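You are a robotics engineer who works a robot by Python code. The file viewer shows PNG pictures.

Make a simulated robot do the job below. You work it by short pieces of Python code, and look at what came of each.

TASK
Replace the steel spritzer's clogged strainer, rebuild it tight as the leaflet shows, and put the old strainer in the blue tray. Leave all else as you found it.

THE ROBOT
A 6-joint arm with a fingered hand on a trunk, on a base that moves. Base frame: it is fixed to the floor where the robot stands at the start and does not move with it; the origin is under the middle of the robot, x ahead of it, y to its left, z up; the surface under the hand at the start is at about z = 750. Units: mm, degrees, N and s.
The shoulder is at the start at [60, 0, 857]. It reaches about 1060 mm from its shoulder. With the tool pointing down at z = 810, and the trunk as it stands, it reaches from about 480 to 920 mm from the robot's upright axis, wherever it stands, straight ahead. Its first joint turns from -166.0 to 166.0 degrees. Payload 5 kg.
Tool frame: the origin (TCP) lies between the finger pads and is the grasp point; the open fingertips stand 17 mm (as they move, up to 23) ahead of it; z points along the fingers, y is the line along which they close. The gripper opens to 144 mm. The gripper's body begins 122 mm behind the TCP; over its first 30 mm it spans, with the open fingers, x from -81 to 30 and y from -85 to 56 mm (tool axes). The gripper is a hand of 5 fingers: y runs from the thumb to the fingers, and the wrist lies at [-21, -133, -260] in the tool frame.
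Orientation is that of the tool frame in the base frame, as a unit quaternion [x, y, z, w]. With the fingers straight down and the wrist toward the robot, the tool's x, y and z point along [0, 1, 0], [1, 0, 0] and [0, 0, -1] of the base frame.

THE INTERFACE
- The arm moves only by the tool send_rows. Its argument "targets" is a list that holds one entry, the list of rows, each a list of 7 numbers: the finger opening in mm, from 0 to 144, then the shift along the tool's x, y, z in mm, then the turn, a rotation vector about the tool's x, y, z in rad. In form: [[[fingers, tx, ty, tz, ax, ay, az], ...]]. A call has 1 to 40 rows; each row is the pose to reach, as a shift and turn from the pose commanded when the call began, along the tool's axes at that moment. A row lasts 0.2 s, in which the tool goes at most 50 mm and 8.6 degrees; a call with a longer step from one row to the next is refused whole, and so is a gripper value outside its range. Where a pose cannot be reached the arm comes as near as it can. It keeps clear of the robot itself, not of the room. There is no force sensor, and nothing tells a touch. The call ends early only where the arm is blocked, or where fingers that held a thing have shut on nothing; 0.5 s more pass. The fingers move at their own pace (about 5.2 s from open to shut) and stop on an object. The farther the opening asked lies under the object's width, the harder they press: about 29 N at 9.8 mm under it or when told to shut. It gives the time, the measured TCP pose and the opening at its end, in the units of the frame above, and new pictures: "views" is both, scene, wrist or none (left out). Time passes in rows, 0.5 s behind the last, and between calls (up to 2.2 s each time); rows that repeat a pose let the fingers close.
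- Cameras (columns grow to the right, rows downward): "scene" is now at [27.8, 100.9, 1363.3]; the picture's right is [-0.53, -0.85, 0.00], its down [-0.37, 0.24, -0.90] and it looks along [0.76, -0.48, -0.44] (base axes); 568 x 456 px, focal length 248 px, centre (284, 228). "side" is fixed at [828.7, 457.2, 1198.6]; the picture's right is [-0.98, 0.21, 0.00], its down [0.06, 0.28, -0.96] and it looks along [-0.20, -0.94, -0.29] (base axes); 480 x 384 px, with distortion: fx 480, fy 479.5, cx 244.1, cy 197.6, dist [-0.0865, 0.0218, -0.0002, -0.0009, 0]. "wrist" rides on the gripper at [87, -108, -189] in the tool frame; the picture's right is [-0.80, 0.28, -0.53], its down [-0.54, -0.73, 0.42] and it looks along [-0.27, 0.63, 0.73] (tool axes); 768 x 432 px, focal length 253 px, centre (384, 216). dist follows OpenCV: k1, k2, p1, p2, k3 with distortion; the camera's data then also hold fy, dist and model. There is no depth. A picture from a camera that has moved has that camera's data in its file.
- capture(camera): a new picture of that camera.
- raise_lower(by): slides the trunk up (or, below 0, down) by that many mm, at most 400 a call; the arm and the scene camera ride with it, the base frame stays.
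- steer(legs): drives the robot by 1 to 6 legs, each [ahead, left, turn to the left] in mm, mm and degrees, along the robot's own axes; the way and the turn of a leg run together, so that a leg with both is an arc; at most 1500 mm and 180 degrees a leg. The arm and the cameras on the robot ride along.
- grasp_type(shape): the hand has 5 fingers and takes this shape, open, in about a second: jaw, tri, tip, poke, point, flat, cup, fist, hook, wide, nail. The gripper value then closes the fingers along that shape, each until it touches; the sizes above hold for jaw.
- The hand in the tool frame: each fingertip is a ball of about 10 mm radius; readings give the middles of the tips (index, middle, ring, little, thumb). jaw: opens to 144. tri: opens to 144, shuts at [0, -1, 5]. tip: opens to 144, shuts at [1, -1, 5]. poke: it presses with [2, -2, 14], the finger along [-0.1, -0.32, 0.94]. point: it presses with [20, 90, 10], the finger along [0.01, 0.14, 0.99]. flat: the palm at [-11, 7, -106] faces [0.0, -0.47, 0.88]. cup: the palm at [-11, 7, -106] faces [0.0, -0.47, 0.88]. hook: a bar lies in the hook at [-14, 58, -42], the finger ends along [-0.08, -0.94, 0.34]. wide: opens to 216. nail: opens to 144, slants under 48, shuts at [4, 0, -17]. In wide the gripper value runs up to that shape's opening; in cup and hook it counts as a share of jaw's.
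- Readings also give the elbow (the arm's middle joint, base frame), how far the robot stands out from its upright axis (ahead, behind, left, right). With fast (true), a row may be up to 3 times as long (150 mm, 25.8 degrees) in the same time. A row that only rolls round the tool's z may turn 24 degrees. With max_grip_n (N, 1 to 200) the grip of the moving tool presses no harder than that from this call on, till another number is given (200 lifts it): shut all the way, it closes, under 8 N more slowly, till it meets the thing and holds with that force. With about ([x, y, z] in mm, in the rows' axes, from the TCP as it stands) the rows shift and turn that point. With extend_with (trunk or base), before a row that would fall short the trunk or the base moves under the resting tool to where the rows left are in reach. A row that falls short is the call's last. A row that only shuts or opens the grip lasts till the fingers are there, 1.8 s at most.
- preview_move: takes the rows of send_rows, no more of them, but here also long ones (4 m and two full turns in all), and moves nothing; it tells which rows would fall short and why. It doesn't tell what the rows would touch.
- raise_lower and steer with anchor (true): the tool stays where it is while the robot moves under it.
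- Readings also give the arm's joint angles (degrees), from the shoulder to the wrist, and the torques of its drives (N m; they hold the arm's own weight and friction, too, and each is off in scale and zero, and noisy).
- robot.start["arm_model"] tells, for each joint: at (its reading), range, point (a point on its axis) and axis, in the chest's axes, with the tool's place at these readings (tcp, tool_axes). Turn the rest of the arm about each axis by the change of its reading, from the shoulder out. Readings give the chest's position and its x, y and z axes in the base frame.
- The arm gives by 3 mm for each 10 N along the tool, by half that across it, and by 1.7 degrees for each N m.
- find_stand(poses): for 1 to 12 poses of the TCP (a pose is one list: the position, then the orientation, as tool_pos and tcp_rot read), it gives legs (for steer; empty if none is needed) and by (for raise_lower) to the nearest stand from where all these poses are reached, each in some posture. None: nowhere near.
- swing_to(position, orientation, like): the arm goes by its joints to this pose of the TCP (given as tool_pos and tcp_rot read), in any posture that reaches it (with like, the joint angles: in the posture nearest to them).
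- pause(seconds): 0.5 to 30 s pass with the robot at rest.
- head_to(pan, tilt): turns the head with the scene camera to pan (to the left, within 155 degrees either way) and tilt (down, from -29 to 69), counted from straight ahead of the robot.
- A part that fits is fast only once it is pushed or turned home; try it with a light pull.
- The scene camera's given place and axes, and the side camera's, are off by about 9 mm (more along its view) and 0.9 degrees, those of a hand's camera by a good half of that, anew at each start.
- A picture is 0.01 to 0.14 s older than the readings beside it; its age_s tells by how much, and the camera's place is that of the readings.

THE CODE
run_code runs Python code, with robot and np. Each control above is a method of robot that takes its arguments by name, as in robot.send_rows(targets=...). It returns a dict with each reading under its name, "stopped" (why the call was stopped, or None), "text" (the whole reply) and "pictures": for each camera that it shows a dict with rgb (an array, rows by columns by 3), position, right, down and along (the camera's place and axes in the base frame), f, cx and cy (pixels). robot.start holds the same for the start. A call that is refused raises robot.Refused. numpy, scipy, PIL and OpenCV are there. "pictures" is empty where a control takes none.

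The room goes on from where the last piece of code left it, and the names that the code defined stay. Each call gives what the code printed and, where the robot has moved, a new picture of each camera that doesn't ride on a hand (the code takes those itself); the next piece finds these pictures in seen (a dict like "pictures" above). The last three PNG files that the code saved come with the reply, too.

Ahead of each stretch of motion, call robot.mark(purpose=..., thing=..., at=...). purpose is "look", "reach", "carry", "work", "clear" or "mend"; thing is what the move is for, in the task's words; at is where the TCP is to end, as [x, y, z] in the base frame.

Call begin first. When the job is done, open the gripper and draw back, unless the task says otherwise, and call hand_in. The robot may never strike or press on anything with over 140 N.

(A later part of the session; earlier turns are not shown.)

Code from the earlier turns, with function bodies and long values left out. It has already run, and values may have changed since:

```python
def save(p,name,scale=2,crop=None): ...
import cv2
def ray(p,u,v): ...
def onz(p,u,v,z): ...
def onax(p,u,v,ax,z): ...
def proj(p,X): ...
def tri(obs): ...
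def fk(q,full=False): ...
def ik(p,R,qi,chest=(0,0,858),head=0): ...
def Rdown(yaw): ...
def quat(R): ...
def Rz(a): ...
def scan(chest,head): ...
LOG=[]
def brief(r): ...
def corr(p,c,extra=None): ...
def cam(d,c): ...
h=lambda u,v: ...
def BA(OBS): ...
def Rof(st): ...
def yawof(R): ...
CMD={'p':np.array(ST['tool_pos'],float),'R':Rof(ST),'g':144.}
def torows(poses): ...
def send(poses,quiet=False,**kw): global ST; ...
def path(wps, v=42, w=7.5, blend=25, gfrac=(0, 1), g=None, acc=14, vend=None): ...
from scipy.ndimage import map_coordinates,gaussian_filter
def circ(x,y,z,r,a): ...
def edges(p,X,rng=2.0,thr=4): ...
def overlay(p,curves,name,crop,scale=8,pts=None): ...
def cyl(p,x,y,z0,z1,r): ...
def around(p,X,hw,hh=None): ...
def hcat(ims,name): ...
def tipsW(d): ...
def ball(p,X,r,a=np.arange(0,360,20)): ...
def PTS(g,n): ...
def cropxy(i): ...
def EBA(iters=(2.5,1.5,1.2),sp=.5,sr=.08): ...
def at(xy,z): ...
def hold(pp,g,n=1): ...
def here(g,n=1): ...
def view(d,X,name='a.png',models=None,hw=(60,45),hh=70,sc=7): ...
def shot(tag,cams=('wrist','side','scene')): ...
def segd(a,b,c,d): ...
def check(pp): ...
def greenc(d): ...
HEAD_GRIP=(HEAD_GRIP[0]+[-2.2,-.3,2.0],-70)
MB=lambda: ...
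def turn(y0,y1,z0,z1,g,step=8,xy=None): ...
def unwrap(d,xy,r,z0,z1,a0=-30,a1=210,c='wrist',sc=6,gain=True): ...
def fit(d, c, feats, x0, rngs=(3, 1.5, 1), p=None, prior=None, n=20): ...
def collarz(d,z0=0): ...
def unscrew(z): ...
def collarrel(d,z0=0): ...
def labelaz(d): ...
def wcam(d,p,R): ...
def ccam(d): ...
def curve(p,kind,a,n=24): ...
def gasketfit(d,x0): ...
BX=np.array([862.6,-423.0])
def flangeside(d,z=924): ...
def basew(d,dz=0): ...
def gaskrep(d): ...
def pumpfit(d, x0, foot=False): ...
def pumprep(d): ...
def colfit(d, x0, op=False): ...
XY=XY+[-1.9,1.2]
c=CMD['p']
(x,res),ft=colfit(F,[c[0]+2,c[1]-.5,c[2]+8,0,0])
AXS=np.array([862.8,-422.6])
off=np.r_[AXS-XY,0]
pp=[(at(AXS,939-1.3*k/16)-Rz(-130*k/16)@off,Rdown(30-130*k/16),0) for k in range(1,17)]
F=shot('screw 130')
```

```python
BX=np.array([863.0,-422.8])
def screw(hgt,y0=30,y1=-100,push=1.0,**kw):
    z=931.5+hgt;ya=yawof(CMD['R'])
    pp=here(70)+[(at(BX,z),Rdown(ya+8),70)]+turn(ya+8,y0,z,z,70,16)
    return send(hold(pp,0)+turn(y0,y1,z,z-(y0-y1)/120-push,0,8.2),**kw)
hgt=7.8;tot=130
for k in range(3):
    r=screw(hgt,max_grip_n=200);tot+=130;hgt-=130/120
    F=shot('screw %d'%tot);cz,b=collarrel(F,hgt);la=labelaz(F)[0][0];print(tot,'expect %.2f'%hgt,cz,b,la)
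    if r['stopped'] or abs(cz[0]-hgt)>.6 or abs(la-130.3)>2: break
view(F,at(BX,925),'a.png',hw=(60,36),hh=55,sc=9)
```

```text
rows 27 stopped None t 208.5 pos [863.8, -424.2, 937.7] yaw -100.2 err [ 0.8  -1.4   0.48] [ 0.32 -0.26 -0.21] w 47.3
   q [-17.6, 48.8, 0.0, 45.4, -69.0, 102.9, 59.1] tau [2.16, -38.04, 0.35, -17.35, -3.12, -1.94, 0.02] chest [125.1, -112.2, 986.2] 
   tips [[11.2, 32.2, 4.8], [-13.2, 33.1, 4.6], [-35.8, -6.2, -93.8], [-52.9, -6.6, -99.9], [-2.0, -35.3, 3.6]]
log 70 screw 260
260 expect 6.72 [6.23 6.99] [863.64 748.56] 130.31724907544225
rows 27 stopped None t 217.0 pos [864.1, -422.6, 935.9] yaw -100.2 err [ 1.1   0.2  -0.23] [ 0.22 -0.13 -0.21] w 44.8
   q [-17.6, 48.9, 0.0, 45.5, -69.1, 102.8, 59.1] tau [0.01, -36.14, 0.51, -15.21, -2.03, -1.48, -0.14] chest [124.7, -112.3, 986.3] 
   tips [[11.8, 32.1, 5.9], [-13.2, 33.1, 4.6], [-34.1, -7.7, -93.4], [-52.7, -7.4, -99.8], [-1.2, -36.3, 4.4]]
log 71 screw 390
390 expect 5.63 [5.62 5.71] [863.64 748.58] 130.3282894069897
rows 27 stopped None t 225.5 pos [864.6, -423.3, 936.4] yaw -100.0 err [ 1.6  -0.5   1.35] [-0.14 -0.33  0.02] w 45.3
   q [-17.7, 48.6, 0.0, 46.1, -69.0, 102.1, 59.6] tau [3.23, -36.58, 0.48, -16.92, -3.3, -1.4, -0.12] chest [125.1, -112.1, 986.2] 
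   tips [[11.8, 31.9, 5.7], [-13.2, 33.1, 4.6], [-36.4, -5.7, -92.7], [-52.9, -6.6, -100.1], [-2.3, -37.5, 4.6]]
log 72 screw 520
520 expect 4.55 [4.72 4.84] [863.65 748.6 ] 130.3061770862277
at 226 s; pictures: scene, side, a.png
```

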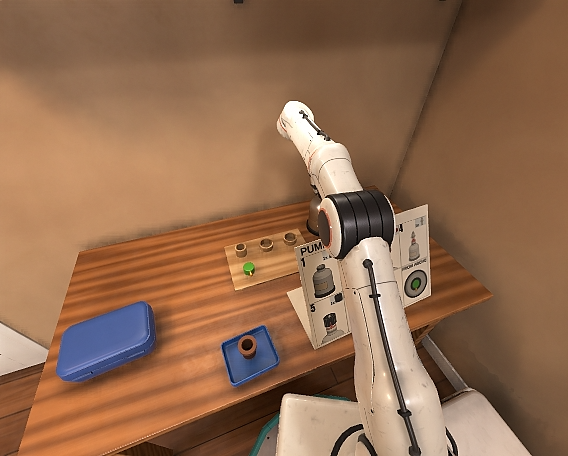

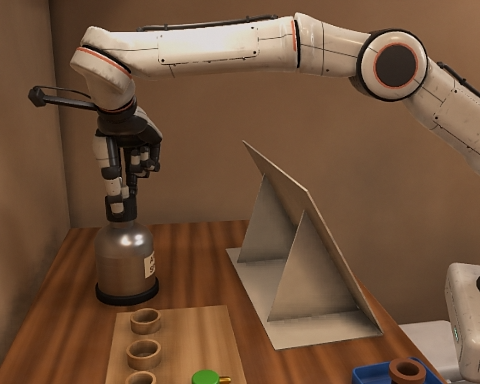

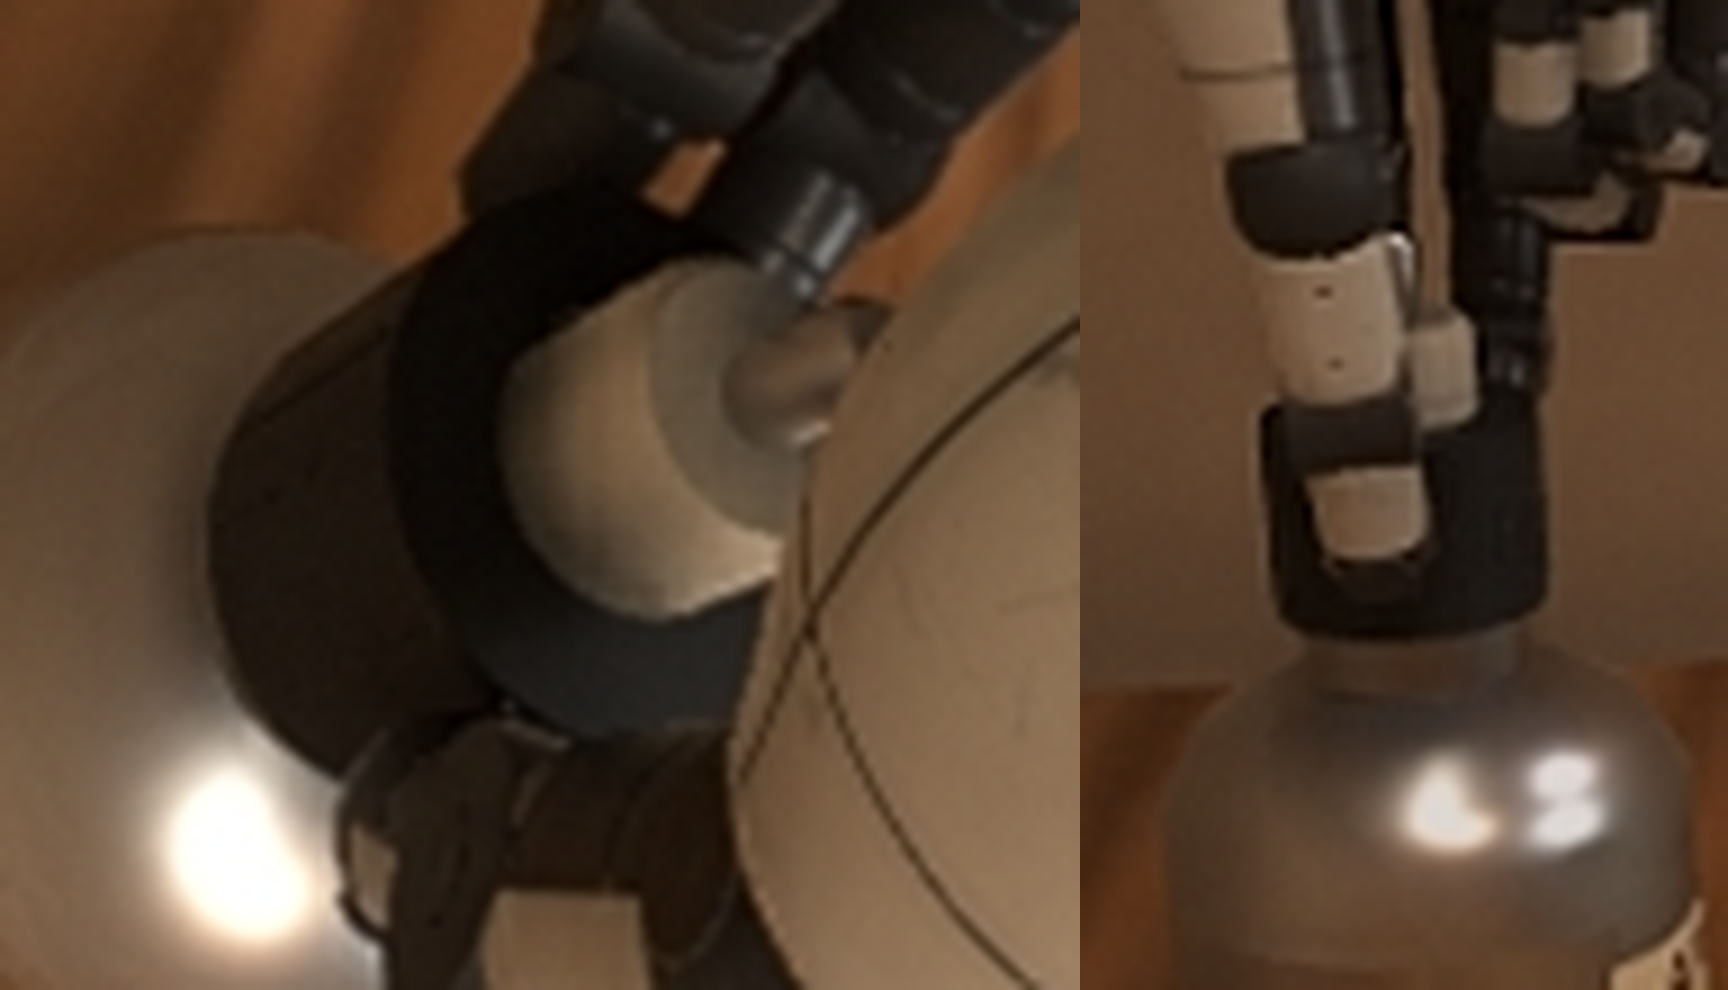

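```python
hgt=4.7
for k in range(3):
    r=screw(hgt);tot+=130;hgt-=127/120
    F=shot('screw %d'%tot);cz,b=collarrel(F,hgt);la=labelaz(F)[0][0];print(tot,'expect %.2f'%hgt,cz,b,la)
    if r['stopped'] or abs(cz[0]-hgt)>.6 or abs(la-130.3)>2: break
view(F,at(BX,925),'a.png',hw=(60,36),hh=55,sc=9)
```

```text
rows 27 stopped None t 234.0 pos [863.6, -422.9, 934.7] yaw -100.0 err [ 0.6  -0.1   0.58] [ 0.09 -0.24  0.02] w 45.6
   q [-17.7, 48.6, 0.0, 46.3, -68.8, 102.1, 59.8] tau [-0.37, -36.77, -0.03, -17.07, -2.34, -2.14, 0.12] chest [124.7, -112.2, 986.2] 
   tips [[12.4, 32.4, 4.9], [-12.4, 33.3, 5.1], [-35.2, -5.8, -93.1], [-52.3, -7.9, -100.7], [-0.4, -35.5, 3.9]]
log 73 screw 650
650 expect 3.64 [3.63 3.77] [863.63 748.56] 130.20357165083448
rows 27 stopped None t 242.7 pos [863.3, -422.1, 932.8] yaw -99.8 err [ 0.3   0.7  -0.26] [-0.13 -0.22  0.24] w 44.3
   q [-17.7, 48.7, 0.0, 46.3, -68.8, 102.0, 59.8] tau [1.39, -35.21, 0.52, -16.64, -2.62, -1.81, -0.05] chest [124.6, -112.1, 986.2] 
   tips [[11.9, 32.5, 6.0], [-13.5, 32.3, 4.4], [-35.2, -5.8, -93.1], [-53.2, -7.1, -100.7], [-0.4, -35.5, 3.9]]
log 74 screw 780
780 expect 2.58 [2.86 2.92] [863.69 748.56] 130.18703846012795
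rows 27 stopped None t 251.0 pos [864.4, -424.1, 931.9] yaw -99.9 err [ 1.4 -1.3 -0.1] [-0.03 -0.34  0.13] w 44.1
   q [-17.6, 48.6, 0.0, 46.6, -68.6, 101.6, 60.1] tau [-0.22, -36.12, 0.25, -16.76, -2.14, -1.85, 0.07] chest [124.6, -112.3, 986.3] 
   tips [[11.5, 31.6, 5.9], [-12.3, 31.9, 5.8], [-35.3, -7.2, -92.9], [-52.0, -6.8, -99.9], [0.0, -37.6, 5.2]]
log 75 screw 910
910 expect 1.52 [1.46 1.95] [863.74 748.58] 130.20235554837964
at 251 s; pictures: scene, side, a.png
```

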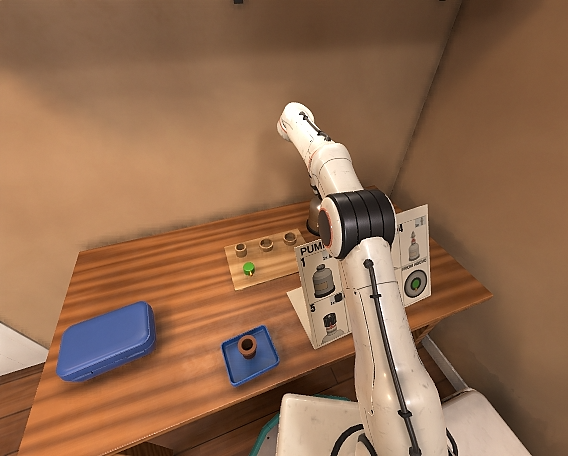

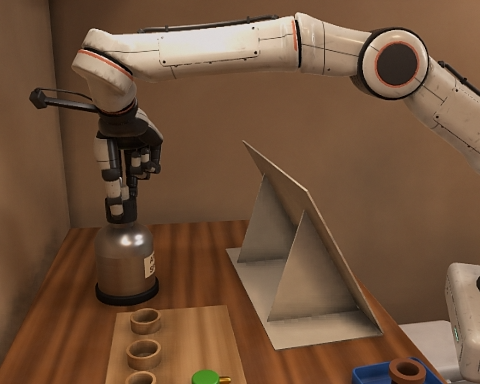

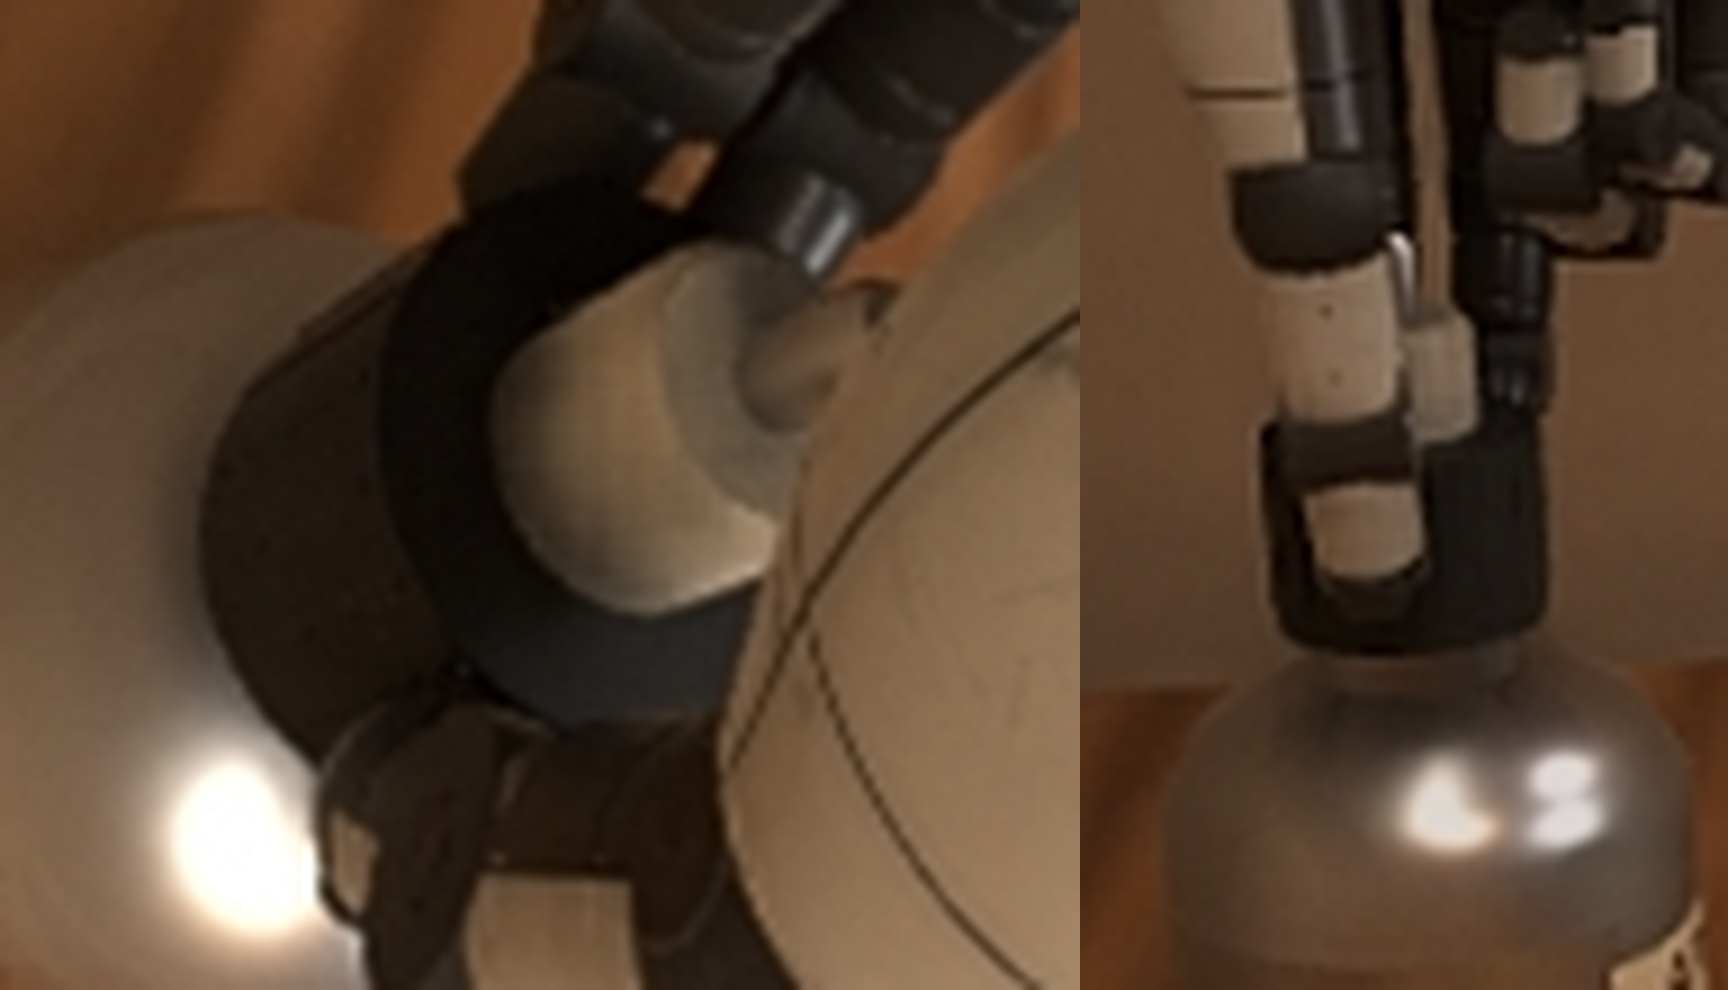

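```python
hgt=1.6;z=931.5+hgt
r=screw(hgt,30,-70,push=2.5);tot+=100
F=shot('screw %d'%tot);cz,b=collarrel(F,.8);la=labelaz(F)[0][0];print(tot,cz,b,la)
if abs(la-130.2)<1:
    z1=CMD['p'][2];send(turn(-70,-100,z1,z1-.25,0,7.6));tot+=30
    F=shot('screw %d'%tot);cz,b=collarrel(F,.5);la=labelaz(F)[0][0];print(tot,cz,b,la)
view(F,at(BX,925),'a.png',hw=(60,36),hh=55,sc=9)
```

```text
rows 24 stopped None t 258.9 pos [864.2, -424.0, 931.4] yaw -70.2 err [ 1.2  -1.2   1.63] [ 0.19 -0.43 -0.19] w 45.3
   q [-14.8, 34.7, 0.0, 69.6, -54.1, 67.6, 51.7] tau [-0.48, -31.42, 0.68, -16.62, -1.26, -1.53, -0.21] chest [123.5, -110.2, 987.3] 
   tips [[12.7, 33.0, 6.8], [-13.2, 33.2, 5.2], [-35.2, -6.2, -93.2], [-53.3, -6.7, -100.4], [-1.3, -36.9, 4.2]]
log 76 screw 1010
1010 [0.99 0.84] [863.68 748.56] 130.1878239052755
rows 4 stopped None t 260.0 pos [863.2, -422.9, 931.2] yaw -100.0 err [ 0.2  -0.1   1.68] [-0.15 -0.45  0.02] w 45.0
   q [-17.6, 48.3, 0.0, 47.2, -68.6, 101.1, 60.7] tau [1.99, -34.54, 0.39, -16.08, -2.5, -1.77, 0.02] chest [123.7, -109.9, 987.3] 
   tips [[12.7, 31.6, 6.5], [-13.2, 33.2, 5.2], [-35.2, -6.2, -93.2], [-53.3, -6.7, -100.4], [-1.3, -36.9, 4.2]]
log 77 screw 1040
1040 [0.49 0.63] [863.73 748.58] 130.13461399413038
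at 260 s; pictures: scene, side, a.png
```

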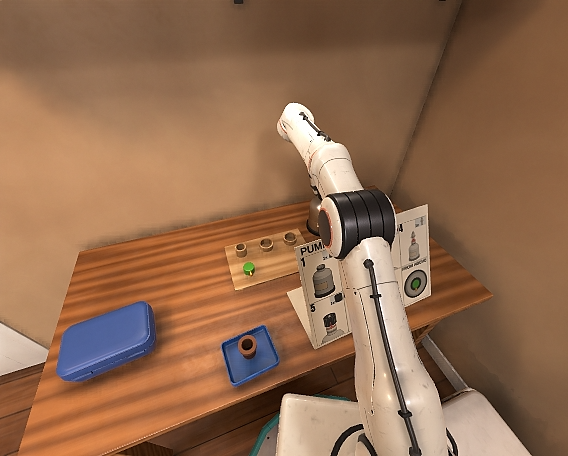

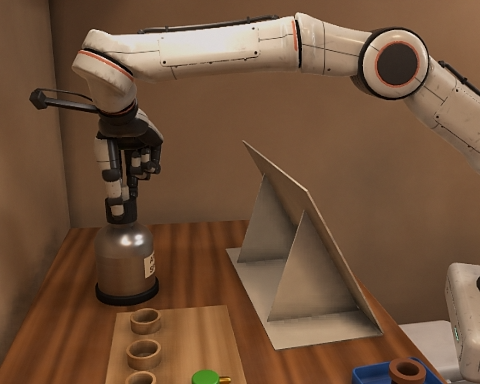

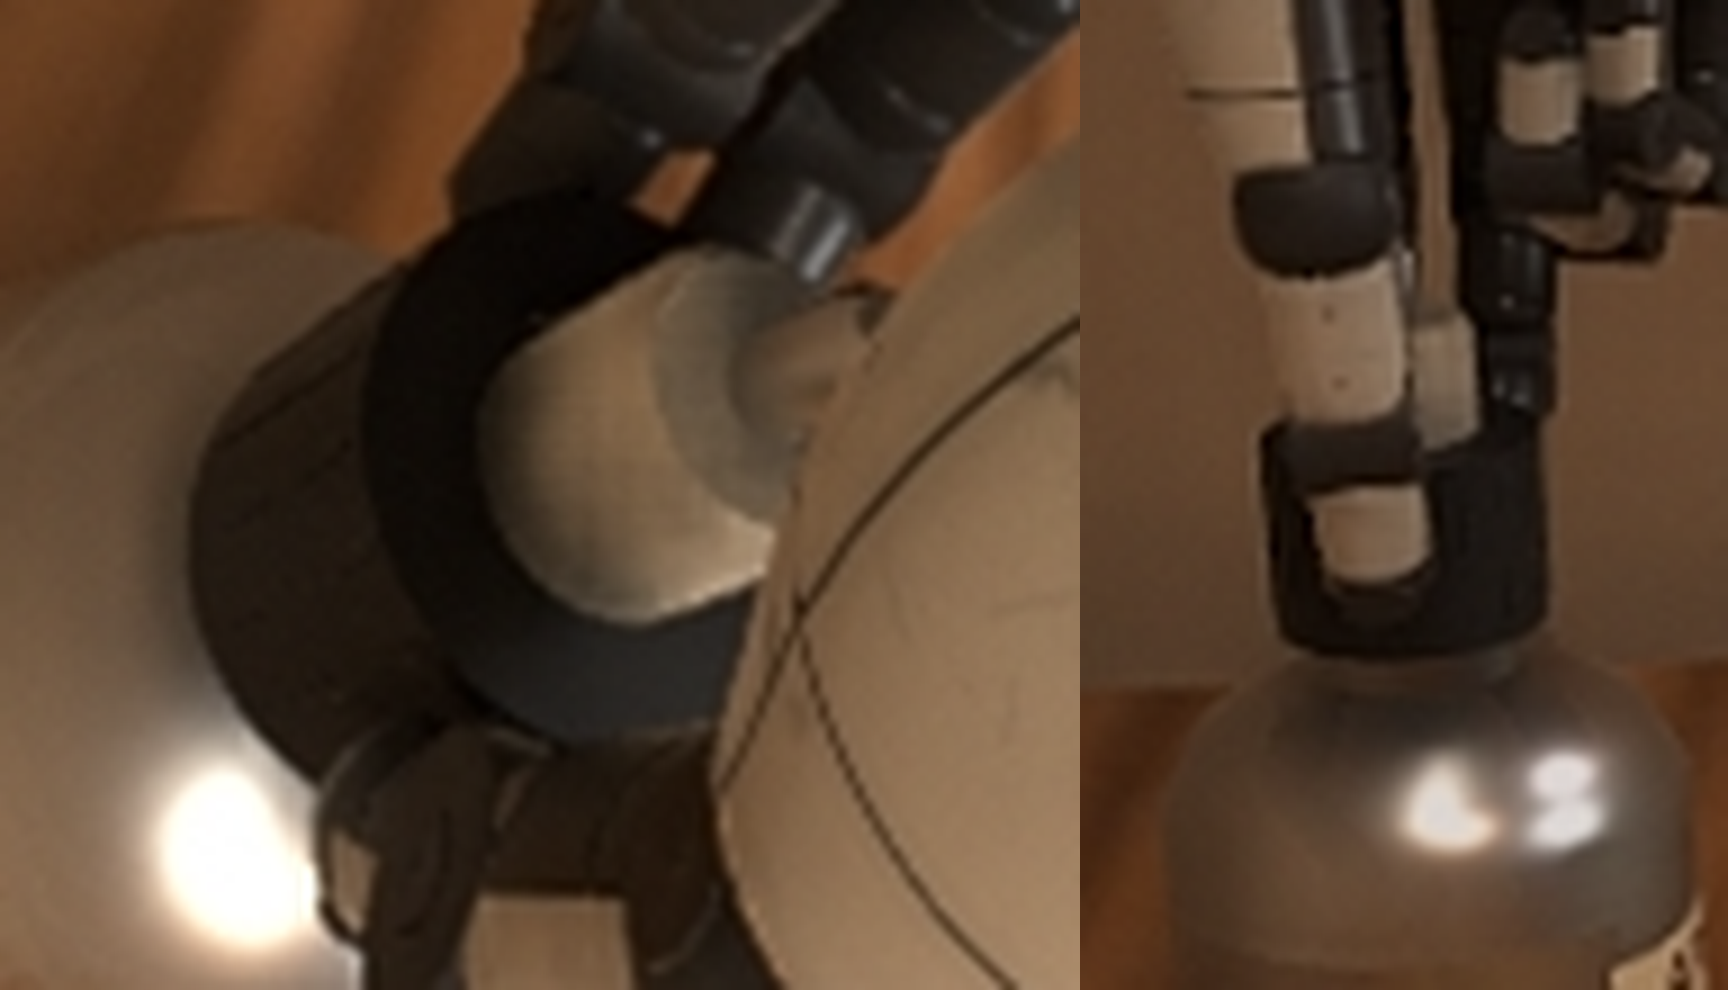

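```python
def ribphase(d):
    # phase of the 18 ribs (degrees, base frame), from the wrist picture
    w=ccam(d);c=d['cmd'][0]
    x,_=fit(d,'wrist',lambda x:[('arc',(x[0],x[1],900.3+x[2],28.4,-72,12)),('near',(x[0],x[1],940.4+x[2],15.6))],[*BX,-1],p={'wrist':w},prior=[9,9,1])
    dd=w['position'][:2]-x[:2];az=np.degrees(np.arctan2(dd[1],dd[0]));a=az+np.arange(-62,18,.25)
    A,Z=np.meshgrid(np.radians(a),np.arange(906,934,.5)+x[2])
    uv=proj(w,np.stack([x[0]+28.2*np.cos(A),x[1]+28.2*np.sin(A),Z],-1).reshape(-1,3)).reshape(A.shape+(2,)).astype(np.float32)-.5
    im=cv2.remap(w['rgb'].astype(np.float32).mean(2),uv[...,0],uv[...,1],cv2.INTER_CUBIC);pr=np.median(im,0);pr=pr/gaussian_filter(pr,24,mode='nearest')-1
    ph=np.arange(0,20,.25);sc=[np.interp(np.arange(-360,720,20)+p_,a,pr,left=0,right=0).sum() for p_ in ph]
    return float(ph[np.argmin(gaussian_filter(np.array(sc),3,mode='wrap'))])
print([ribphase(LOG[i]) for i in range(68,78)])
def state():
    F=shot('screw %d'%tot);cz,b=collarrel(F,.2);la=labelaz(F)[0][0];print(tot,cz,b,'label %.1f'%la,'ribs',ribphase(F));return F,la
r=screw(.5,25,-20,push=3);tot+=45;F,la=state()
if abs(la-130.15)<1:
    z1=CMD['p'][2];send(turn(-20,-32,z1,z1-.1,0,6));tot+=12;F,la=state()
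if abs(la-130.15)<1:
    z1=CMD['p'][2];send(turn(-32,-44,z1,z1-.1,0,6));tot+=12;F,la=state()
view(F,at(BX,925),'a.png',hw=(60,36),hh=55,sc=9)
```

```text
[6.0, 15.75, 18.0, 0.75, 17.25, 3.25, 13.5, 3.5, 3.5, 15.5]
rows 17 stopped None t 266.5 pos [863.4, -424.1, 930.5] yaw -20.1 err [ 0.4  -1.3   1.88] [ 0.17 -0.44 -0.11] w 45.0
   q [-4.8, 29.2, 0.0, 78.3, -5.2, 41.1, -18.6] tau [0.15, -30.08, 0.33, -16.69, 0.63, -1.94, -0.24] chest [123.3, -110.2, 987.3] 
   tips [[12.7, 31.6, 6.5], [-13.1, 31.6, 5.1], [-34.5, -7.2, -93.2], [-52.5, -7.6, -100.2], [0.5, -36.3, 4.0]]
log 78 screw 1085
1085 [-0.04  0.12] [863.66 748.54] label 130.1 ribs 10.25
rows 2 stopped None t 267.2 pos [863.7, -424.0, 930.3] yaw -31.8 err [ 0.7  -1.2   1.77] [-0.04 -0.16  0.15] w 45.0
   q [-7.5, 28.8, 0.0, 78.9, -20.4, 41.7, 4.8] tau [1.16, -29.36, -0.15, -16.81, -0.09, -1.88, -0.22] chest [123.4, -110.1, 987.3] 
   tips [[12.7, 31.6, 6.5], [-13.1, 31.6, 5.1], [-34.5, -7.2, -93.2], [-52.5, -7.6, -100.2], [-0.9, -36.6, 3.8]]
log 79 screw 1097
1097 [-0.2  -0.09] [863.71 748.58] label 130.1 ribs 18.5
rows 2 stopped None t 267.9 pos [864.9, -422.9, 930.2] yaw -43.5 err [ 1.9  -0.1   1.78] [-0.08 -0.41  0.52] w 45.0
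   q [-10.1, 29.2, 0.0, 78.2, -34.2, 46.1, 24.9] tau [1.24, -29.7, 0.53, -17.12, -0.79, -1.67, -0.06] chest [123.6, -110.0, 987.3] 
   tips [[12.7, 31.6, 6.5], [-12.5, 32.5, 4.8], [-35.8, -6.6, -93.8], [-52.5, -7.6, -100.2], [-1.7, -36.2, 4.1]]
log 80 screw 1109
1109 [-0.28 -0.19] [863.72 748.59] label 130.1 ribs 8.75
at 268 s; pictures: scene, side, a.png
```

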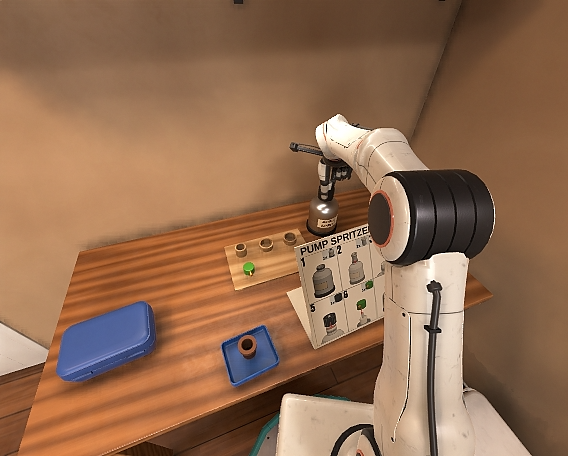

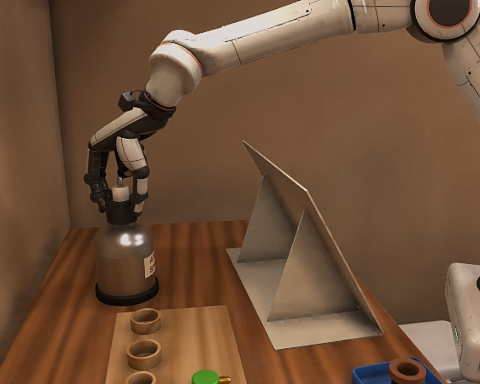

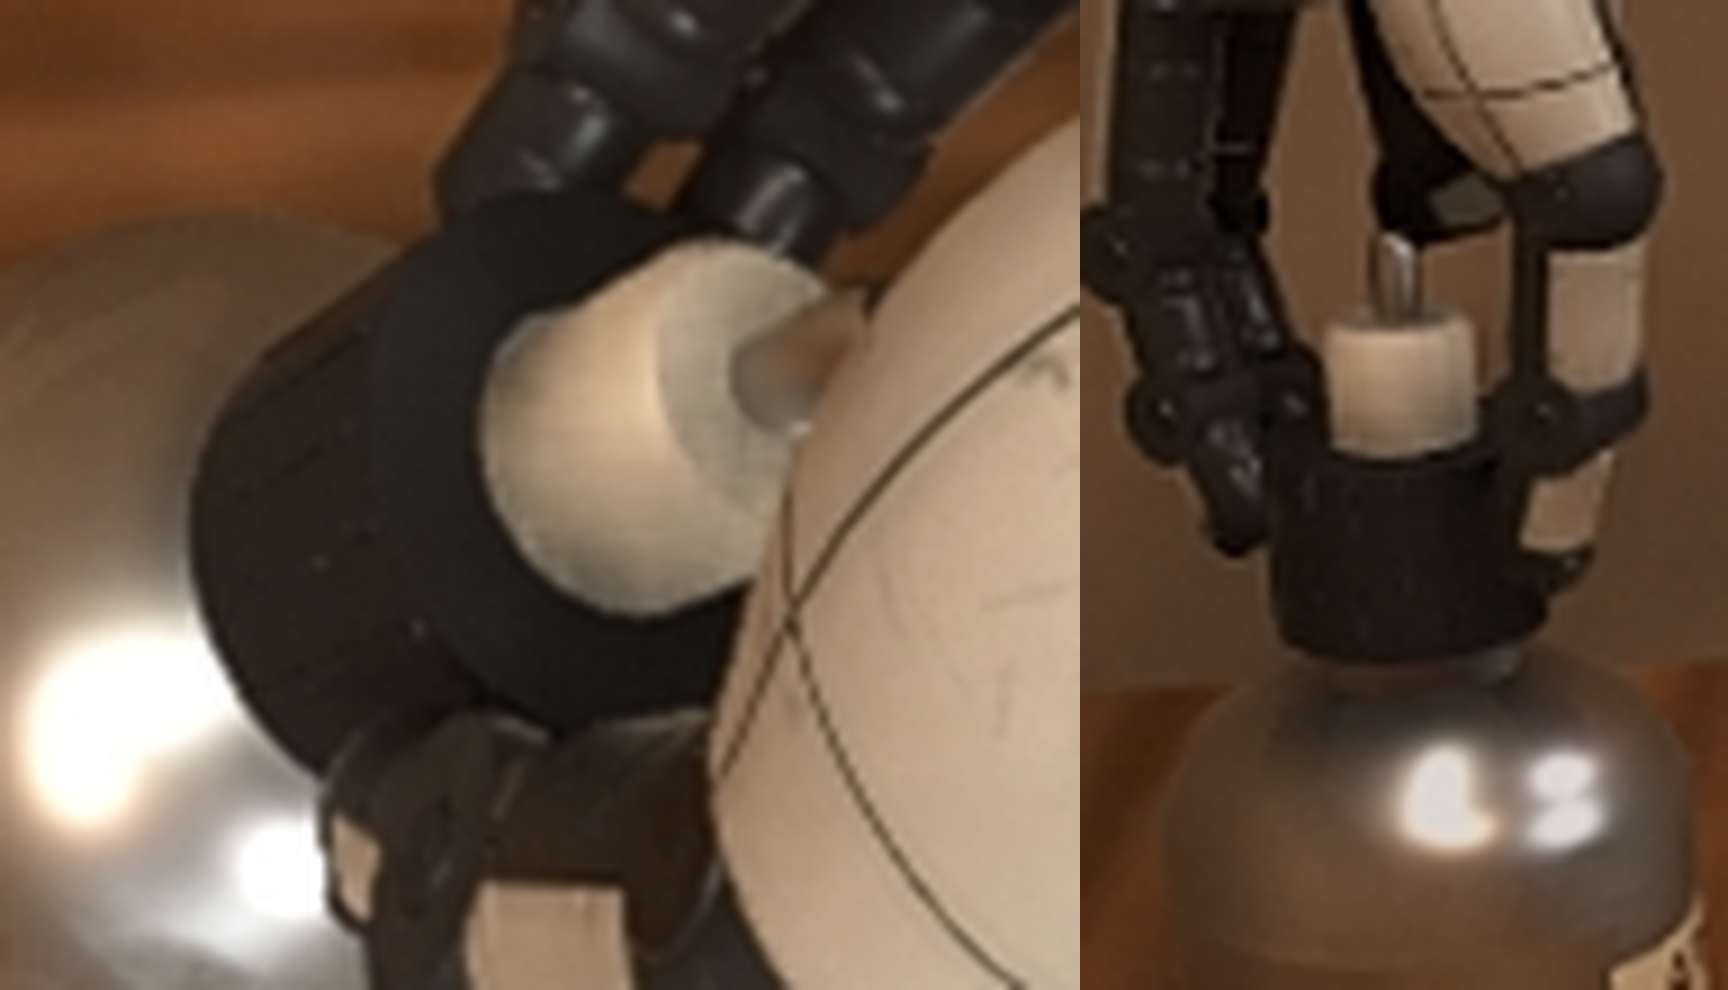

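```python
z1=CMD['p'][2];send(turn(-44,-54,z1,z1-.3,0,5));tot+=10;F,la=state()
```

```text
rows 2 stopped None t 268.6 pos [865.4, -422.8, 930.1] yaw -53.5 err [2.4  0.   1.98] [ 0.07 -0.58  0.47] w 44.6
   q [-12.1, 30.7, 0.0, 76.1, -43.3, 52.7, 37.9] tau [1.61, -30.06, 0.75, -16.85, -1.04, -1.13, -0.01] chest [123.6, -110.1, 987.3] 
   tips [[13.3, 30.9, 4.7], [-12.5, 32.5, 4.8], [-36.2, -5.7, -93.3], [-52.5, -7.6, -100.2], [-4.6, -35.9, 4.7]]
log 81 screw 1119
1119 [-0.3  -0.24] [863.75 748.58] label 130.1 ribs 2.0
at 269 s; pictures: scene, side
```

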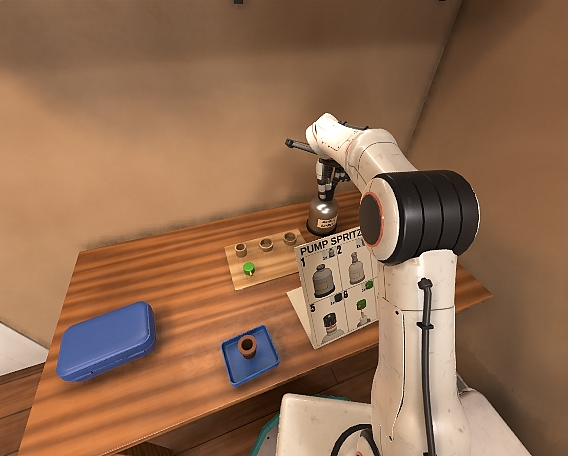

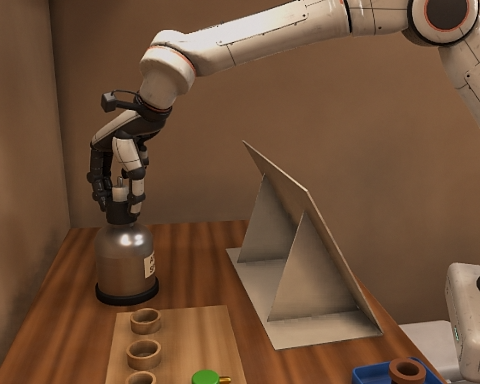

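```python
z1=CMD['p'][2];send(turn(-54,-63,z1,z1-.3,0,4.5));tot+=9;F,la=state()
view(F,at(BX,925),'a.png',hw=(60,36),hh=55,sc=9)
```

```text
rows 2 stopped None t 269.4 pos [865.4, -422.2, 930.0] yaw -61.9 err [2.4  0.6  2.17] [ 0.02 -0.58  1.13] w 44.7
   q [-13.7, 32.5, 0.0, 73.3, -49.5, 59.7, 46.1] tau [3.07, -28.63, 0.6, -14.71, -1.03, -0.16, 0.19] chest [123.6, -110.1, 987.3] 
   tips [[11.8, 31.6, 5.3], [-12.5, 32.5, 4.8], [-36.2, -5.7, -93.3], [-52.5, -7.6, -100.2], [-4.6, -35.9, 4.7]]
log 82 screw 1128
1128 [-0.35 -0.53] [863.74 748.57] label 130.0 ribs 12.25
at 269 s; pictures: scene, side, a.png
```

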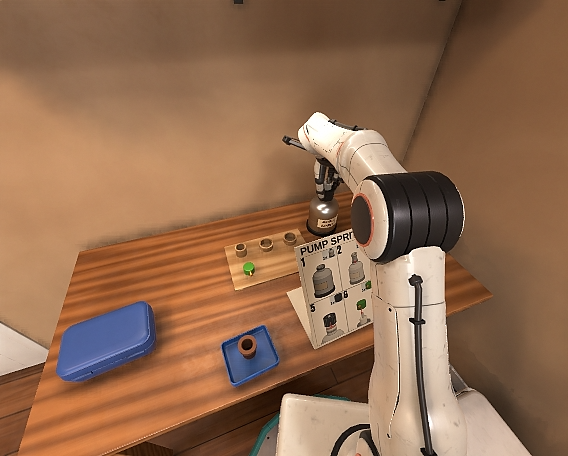

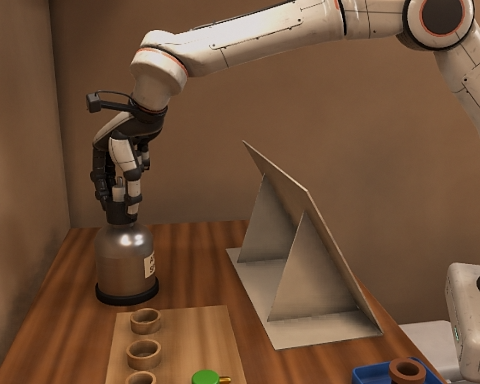

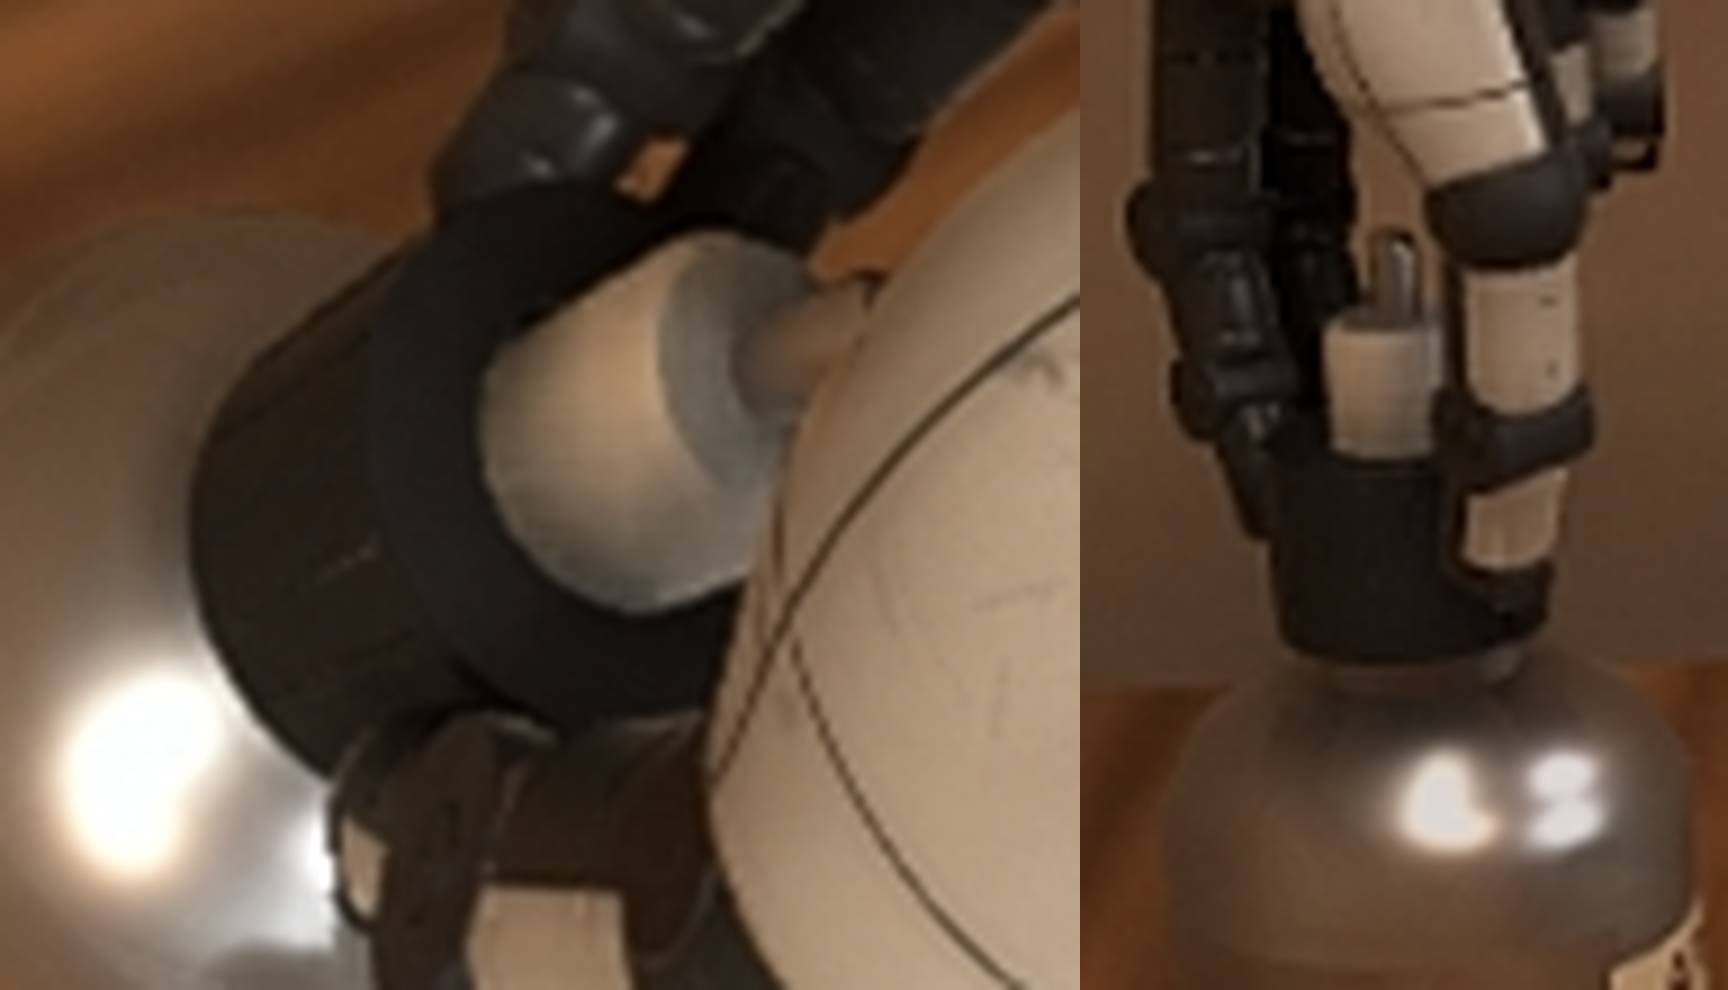

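```python
z1=CMD['p'][2];send(turn(-63,-69,z1,z1,0,3));tot+=6;F,la=state()
hcat([overlay(LOG[i]['wrist'],[],None,(330,230,410,320),6) for i in (79,81,82,83)],'a.png')
```

```text
rows 2 stopped None t 270.2 pos [865.0, -422.5, 930.1] yaw -67.7 err [2.   0.3  2.27] [ 0.04 -0.23  1.26] w 44.3
   q [-14.6, 34.4, 0.0, 70.2, -52.9, 65.8, 49.9] tau [0.18, -30.8, 0.1, -15.96, -0.91, -0.69, 0.2] chest [123.7, -110.2, 987.3] 
   tips [[11.6, 31.1, 5.6], [-12.7, 31.4, 5.0], [-36.2, -5.7, -93.3], [-52.5, -7.6, -100.2], [-2.5, -36.4, 4.2]]
log 83 screw 1134
1134 [-0.18 -0.56] [864.23 748.36] label 124.1 ribs 4.0
at 270 s; pictures: scene, side, a.png
```

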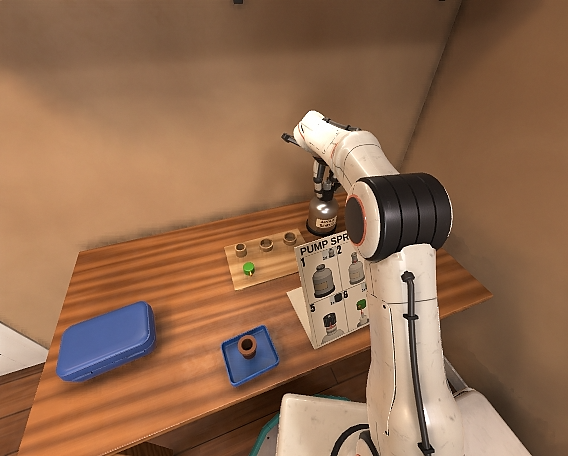

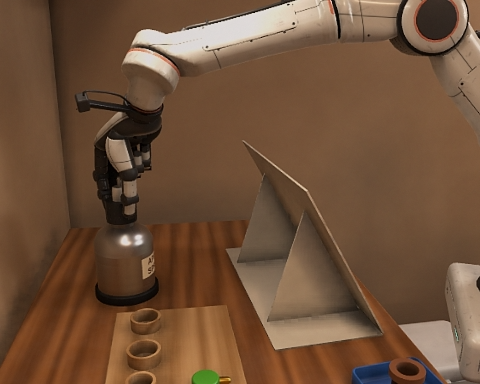

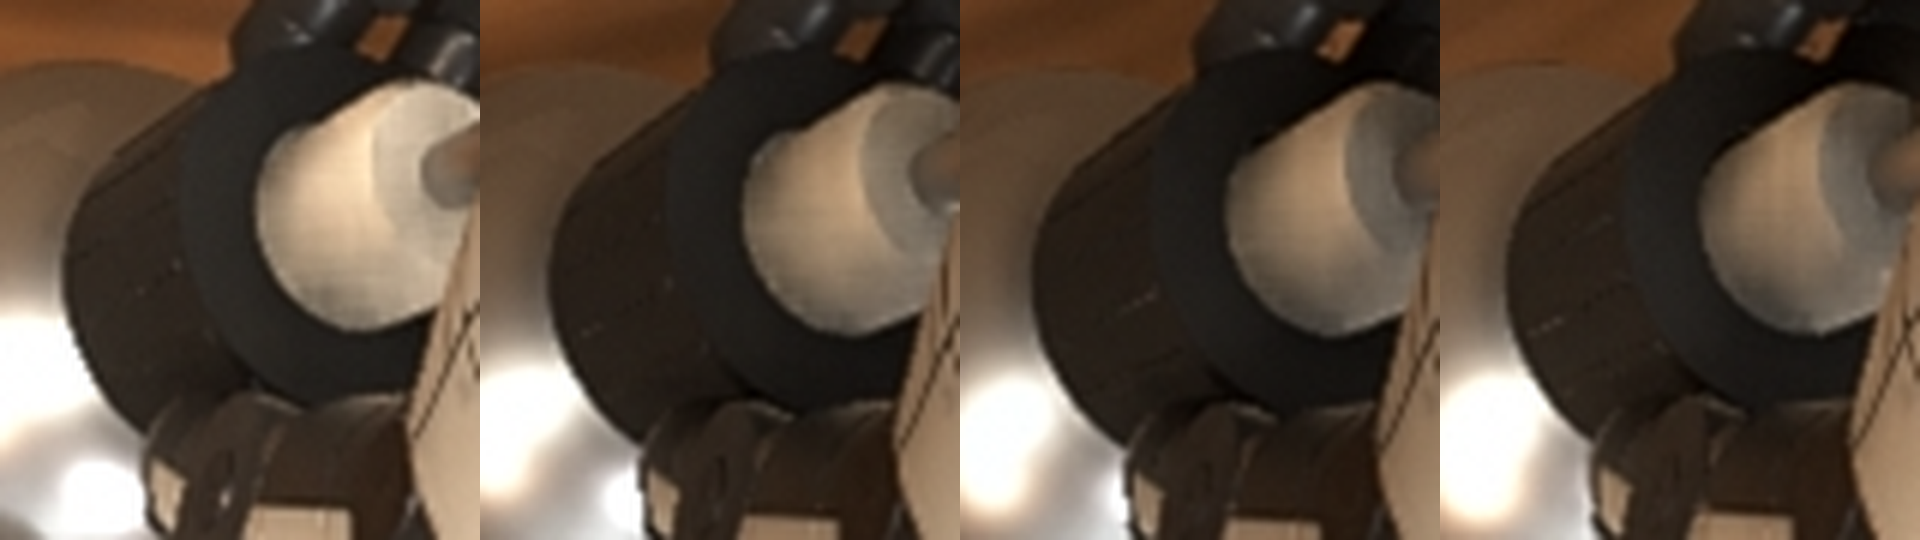

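```python
robot.mark(purpose='clear',thing='black collar of the spritzer',at=[863,-423,928])
send(here(70));F0=shot('collar done');print(collarrel(F0,0),labelaz(F0),ribphase(F0))
def headfit(d,x0,op=False):
    ft=lambda x:[('tarc',(*x,-25.3,18.2,-75,45 if op else 5)),('tarc',(*x,-1,18.2,150,265))]
    return fit(d,'wrist',ft,x0,p={'wrist':ccam(d)},prior=[5,5,.5,2,2],rngs=(3,1.5,1)),ft
for i in (5,7,8):
    d=LOG[i]
    if 'cmd' not in d: d['cmd']=(HEAD_GRIP[0],Rdown(-70))
    c=d['cmd'][0];(x,res),ft=headfit(d,[c[0],c[1],c[2]+7,0,0],i==8);print(i,x[:3]-c,x[3:],res)
HXY=np.array([757.3,-80.3])
pp=path([(at(BX,1030),-69),(at(HXY+[8,-28],885),-70),(at(HXY,850),-70),(at(HXY,778.5),-70)],v=42,vend=7,blend=25,g=52,gfrac=(.25,1))
robot.mark(purpose='reach',thing='green spray head of the spritzer',at=[757,-80,778])
if check(pp):
    send(pp);F=shot('round head 2');c=CMD['p'];(x,res),ft=headfit(F,[c[0],c[1],c[2]+5.5,0,0],1);print(x[:3]-c,x[3:],res)
    w=ccam(F);hcat([overlay(w,[curve(w,k,a,12) for k,a in ft(x)],None,around(w,c,60,55),9),overlay(F['side'],[],None,(85,165,165,310),7)],'a.png')
    print(collarrel(F,0),labelaz(F))
```

```text
rows 1 stopped None t 271.9 pos [864.6, -421.9, 926.2] yaw -69.0 err [ 1.6   0.9  -1.62] [ 0.23  0.04 -0.02] w 70.0
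   q [-14.7, 35.0, 0.0, 69.5, -53.5, 67.1, 50.4] tau [0.48, -33.61, 0.58, -17.08, -1.67, -1.31, -0.19] chest [123.9, -110.3, 987.3] 
   tips [[12.8, 44.6, 5.9], [-12.9, 45.0, 5.8], [-34.9, -11.3, -78.8], [-52.1, -11.3, -89.4], [-0.3, -46.2, 3.1]]
log 84 collar done
(array([-0.05, -0.24]), array([864.26, 748.31])) (array([123.67]), 0.01) 5.0
5 [2.55 1.32 8.11] [-0.56 -1.66] 0.19
7 [ 3.28  2.83 10.25] [-0.02  0.55] 0.19
8 [1.85 2.86 7.72] [-0.32 -4.34] 0.14
clear (86, 'palm', 2, 17) ikerr 0.0 maxdq 8 minj6 68 q [-49.  30.   0. 101. -64.  68.  98.]
rows 18 stopped None t 275.9 pos [757.6, -79.2, 779.7] yaw -70.1 err [0.3 1.1 1.2] [ 0.3   0.29 -0.08] w 52.7
   q [-48.7, 29.4, 0.0, 100.8, -63.3, 68.5, 97.4] tau [0.36, -28.23, 0.39, -13.71, -1.71, 0.41, -0.18] chest [124.3, -110.4, 987.0] 
   tips [[13.2, 35.4, 5.6], [-11.9, 35.8, 6.3], [-35.1, -10.4, -77.5], [-51.6, -12.0, -88.0], [-0.1, -38.6, 4.0]]
log 85 round head 2
[-0.47  1.39  6.38] [-0.48 -1.93] 0.1
(array([-0.12, -0.16]), array([864.34, 748.38])) (array([123.66]), 0.01)
at 276 s; pictures: scene, side, a.png
```

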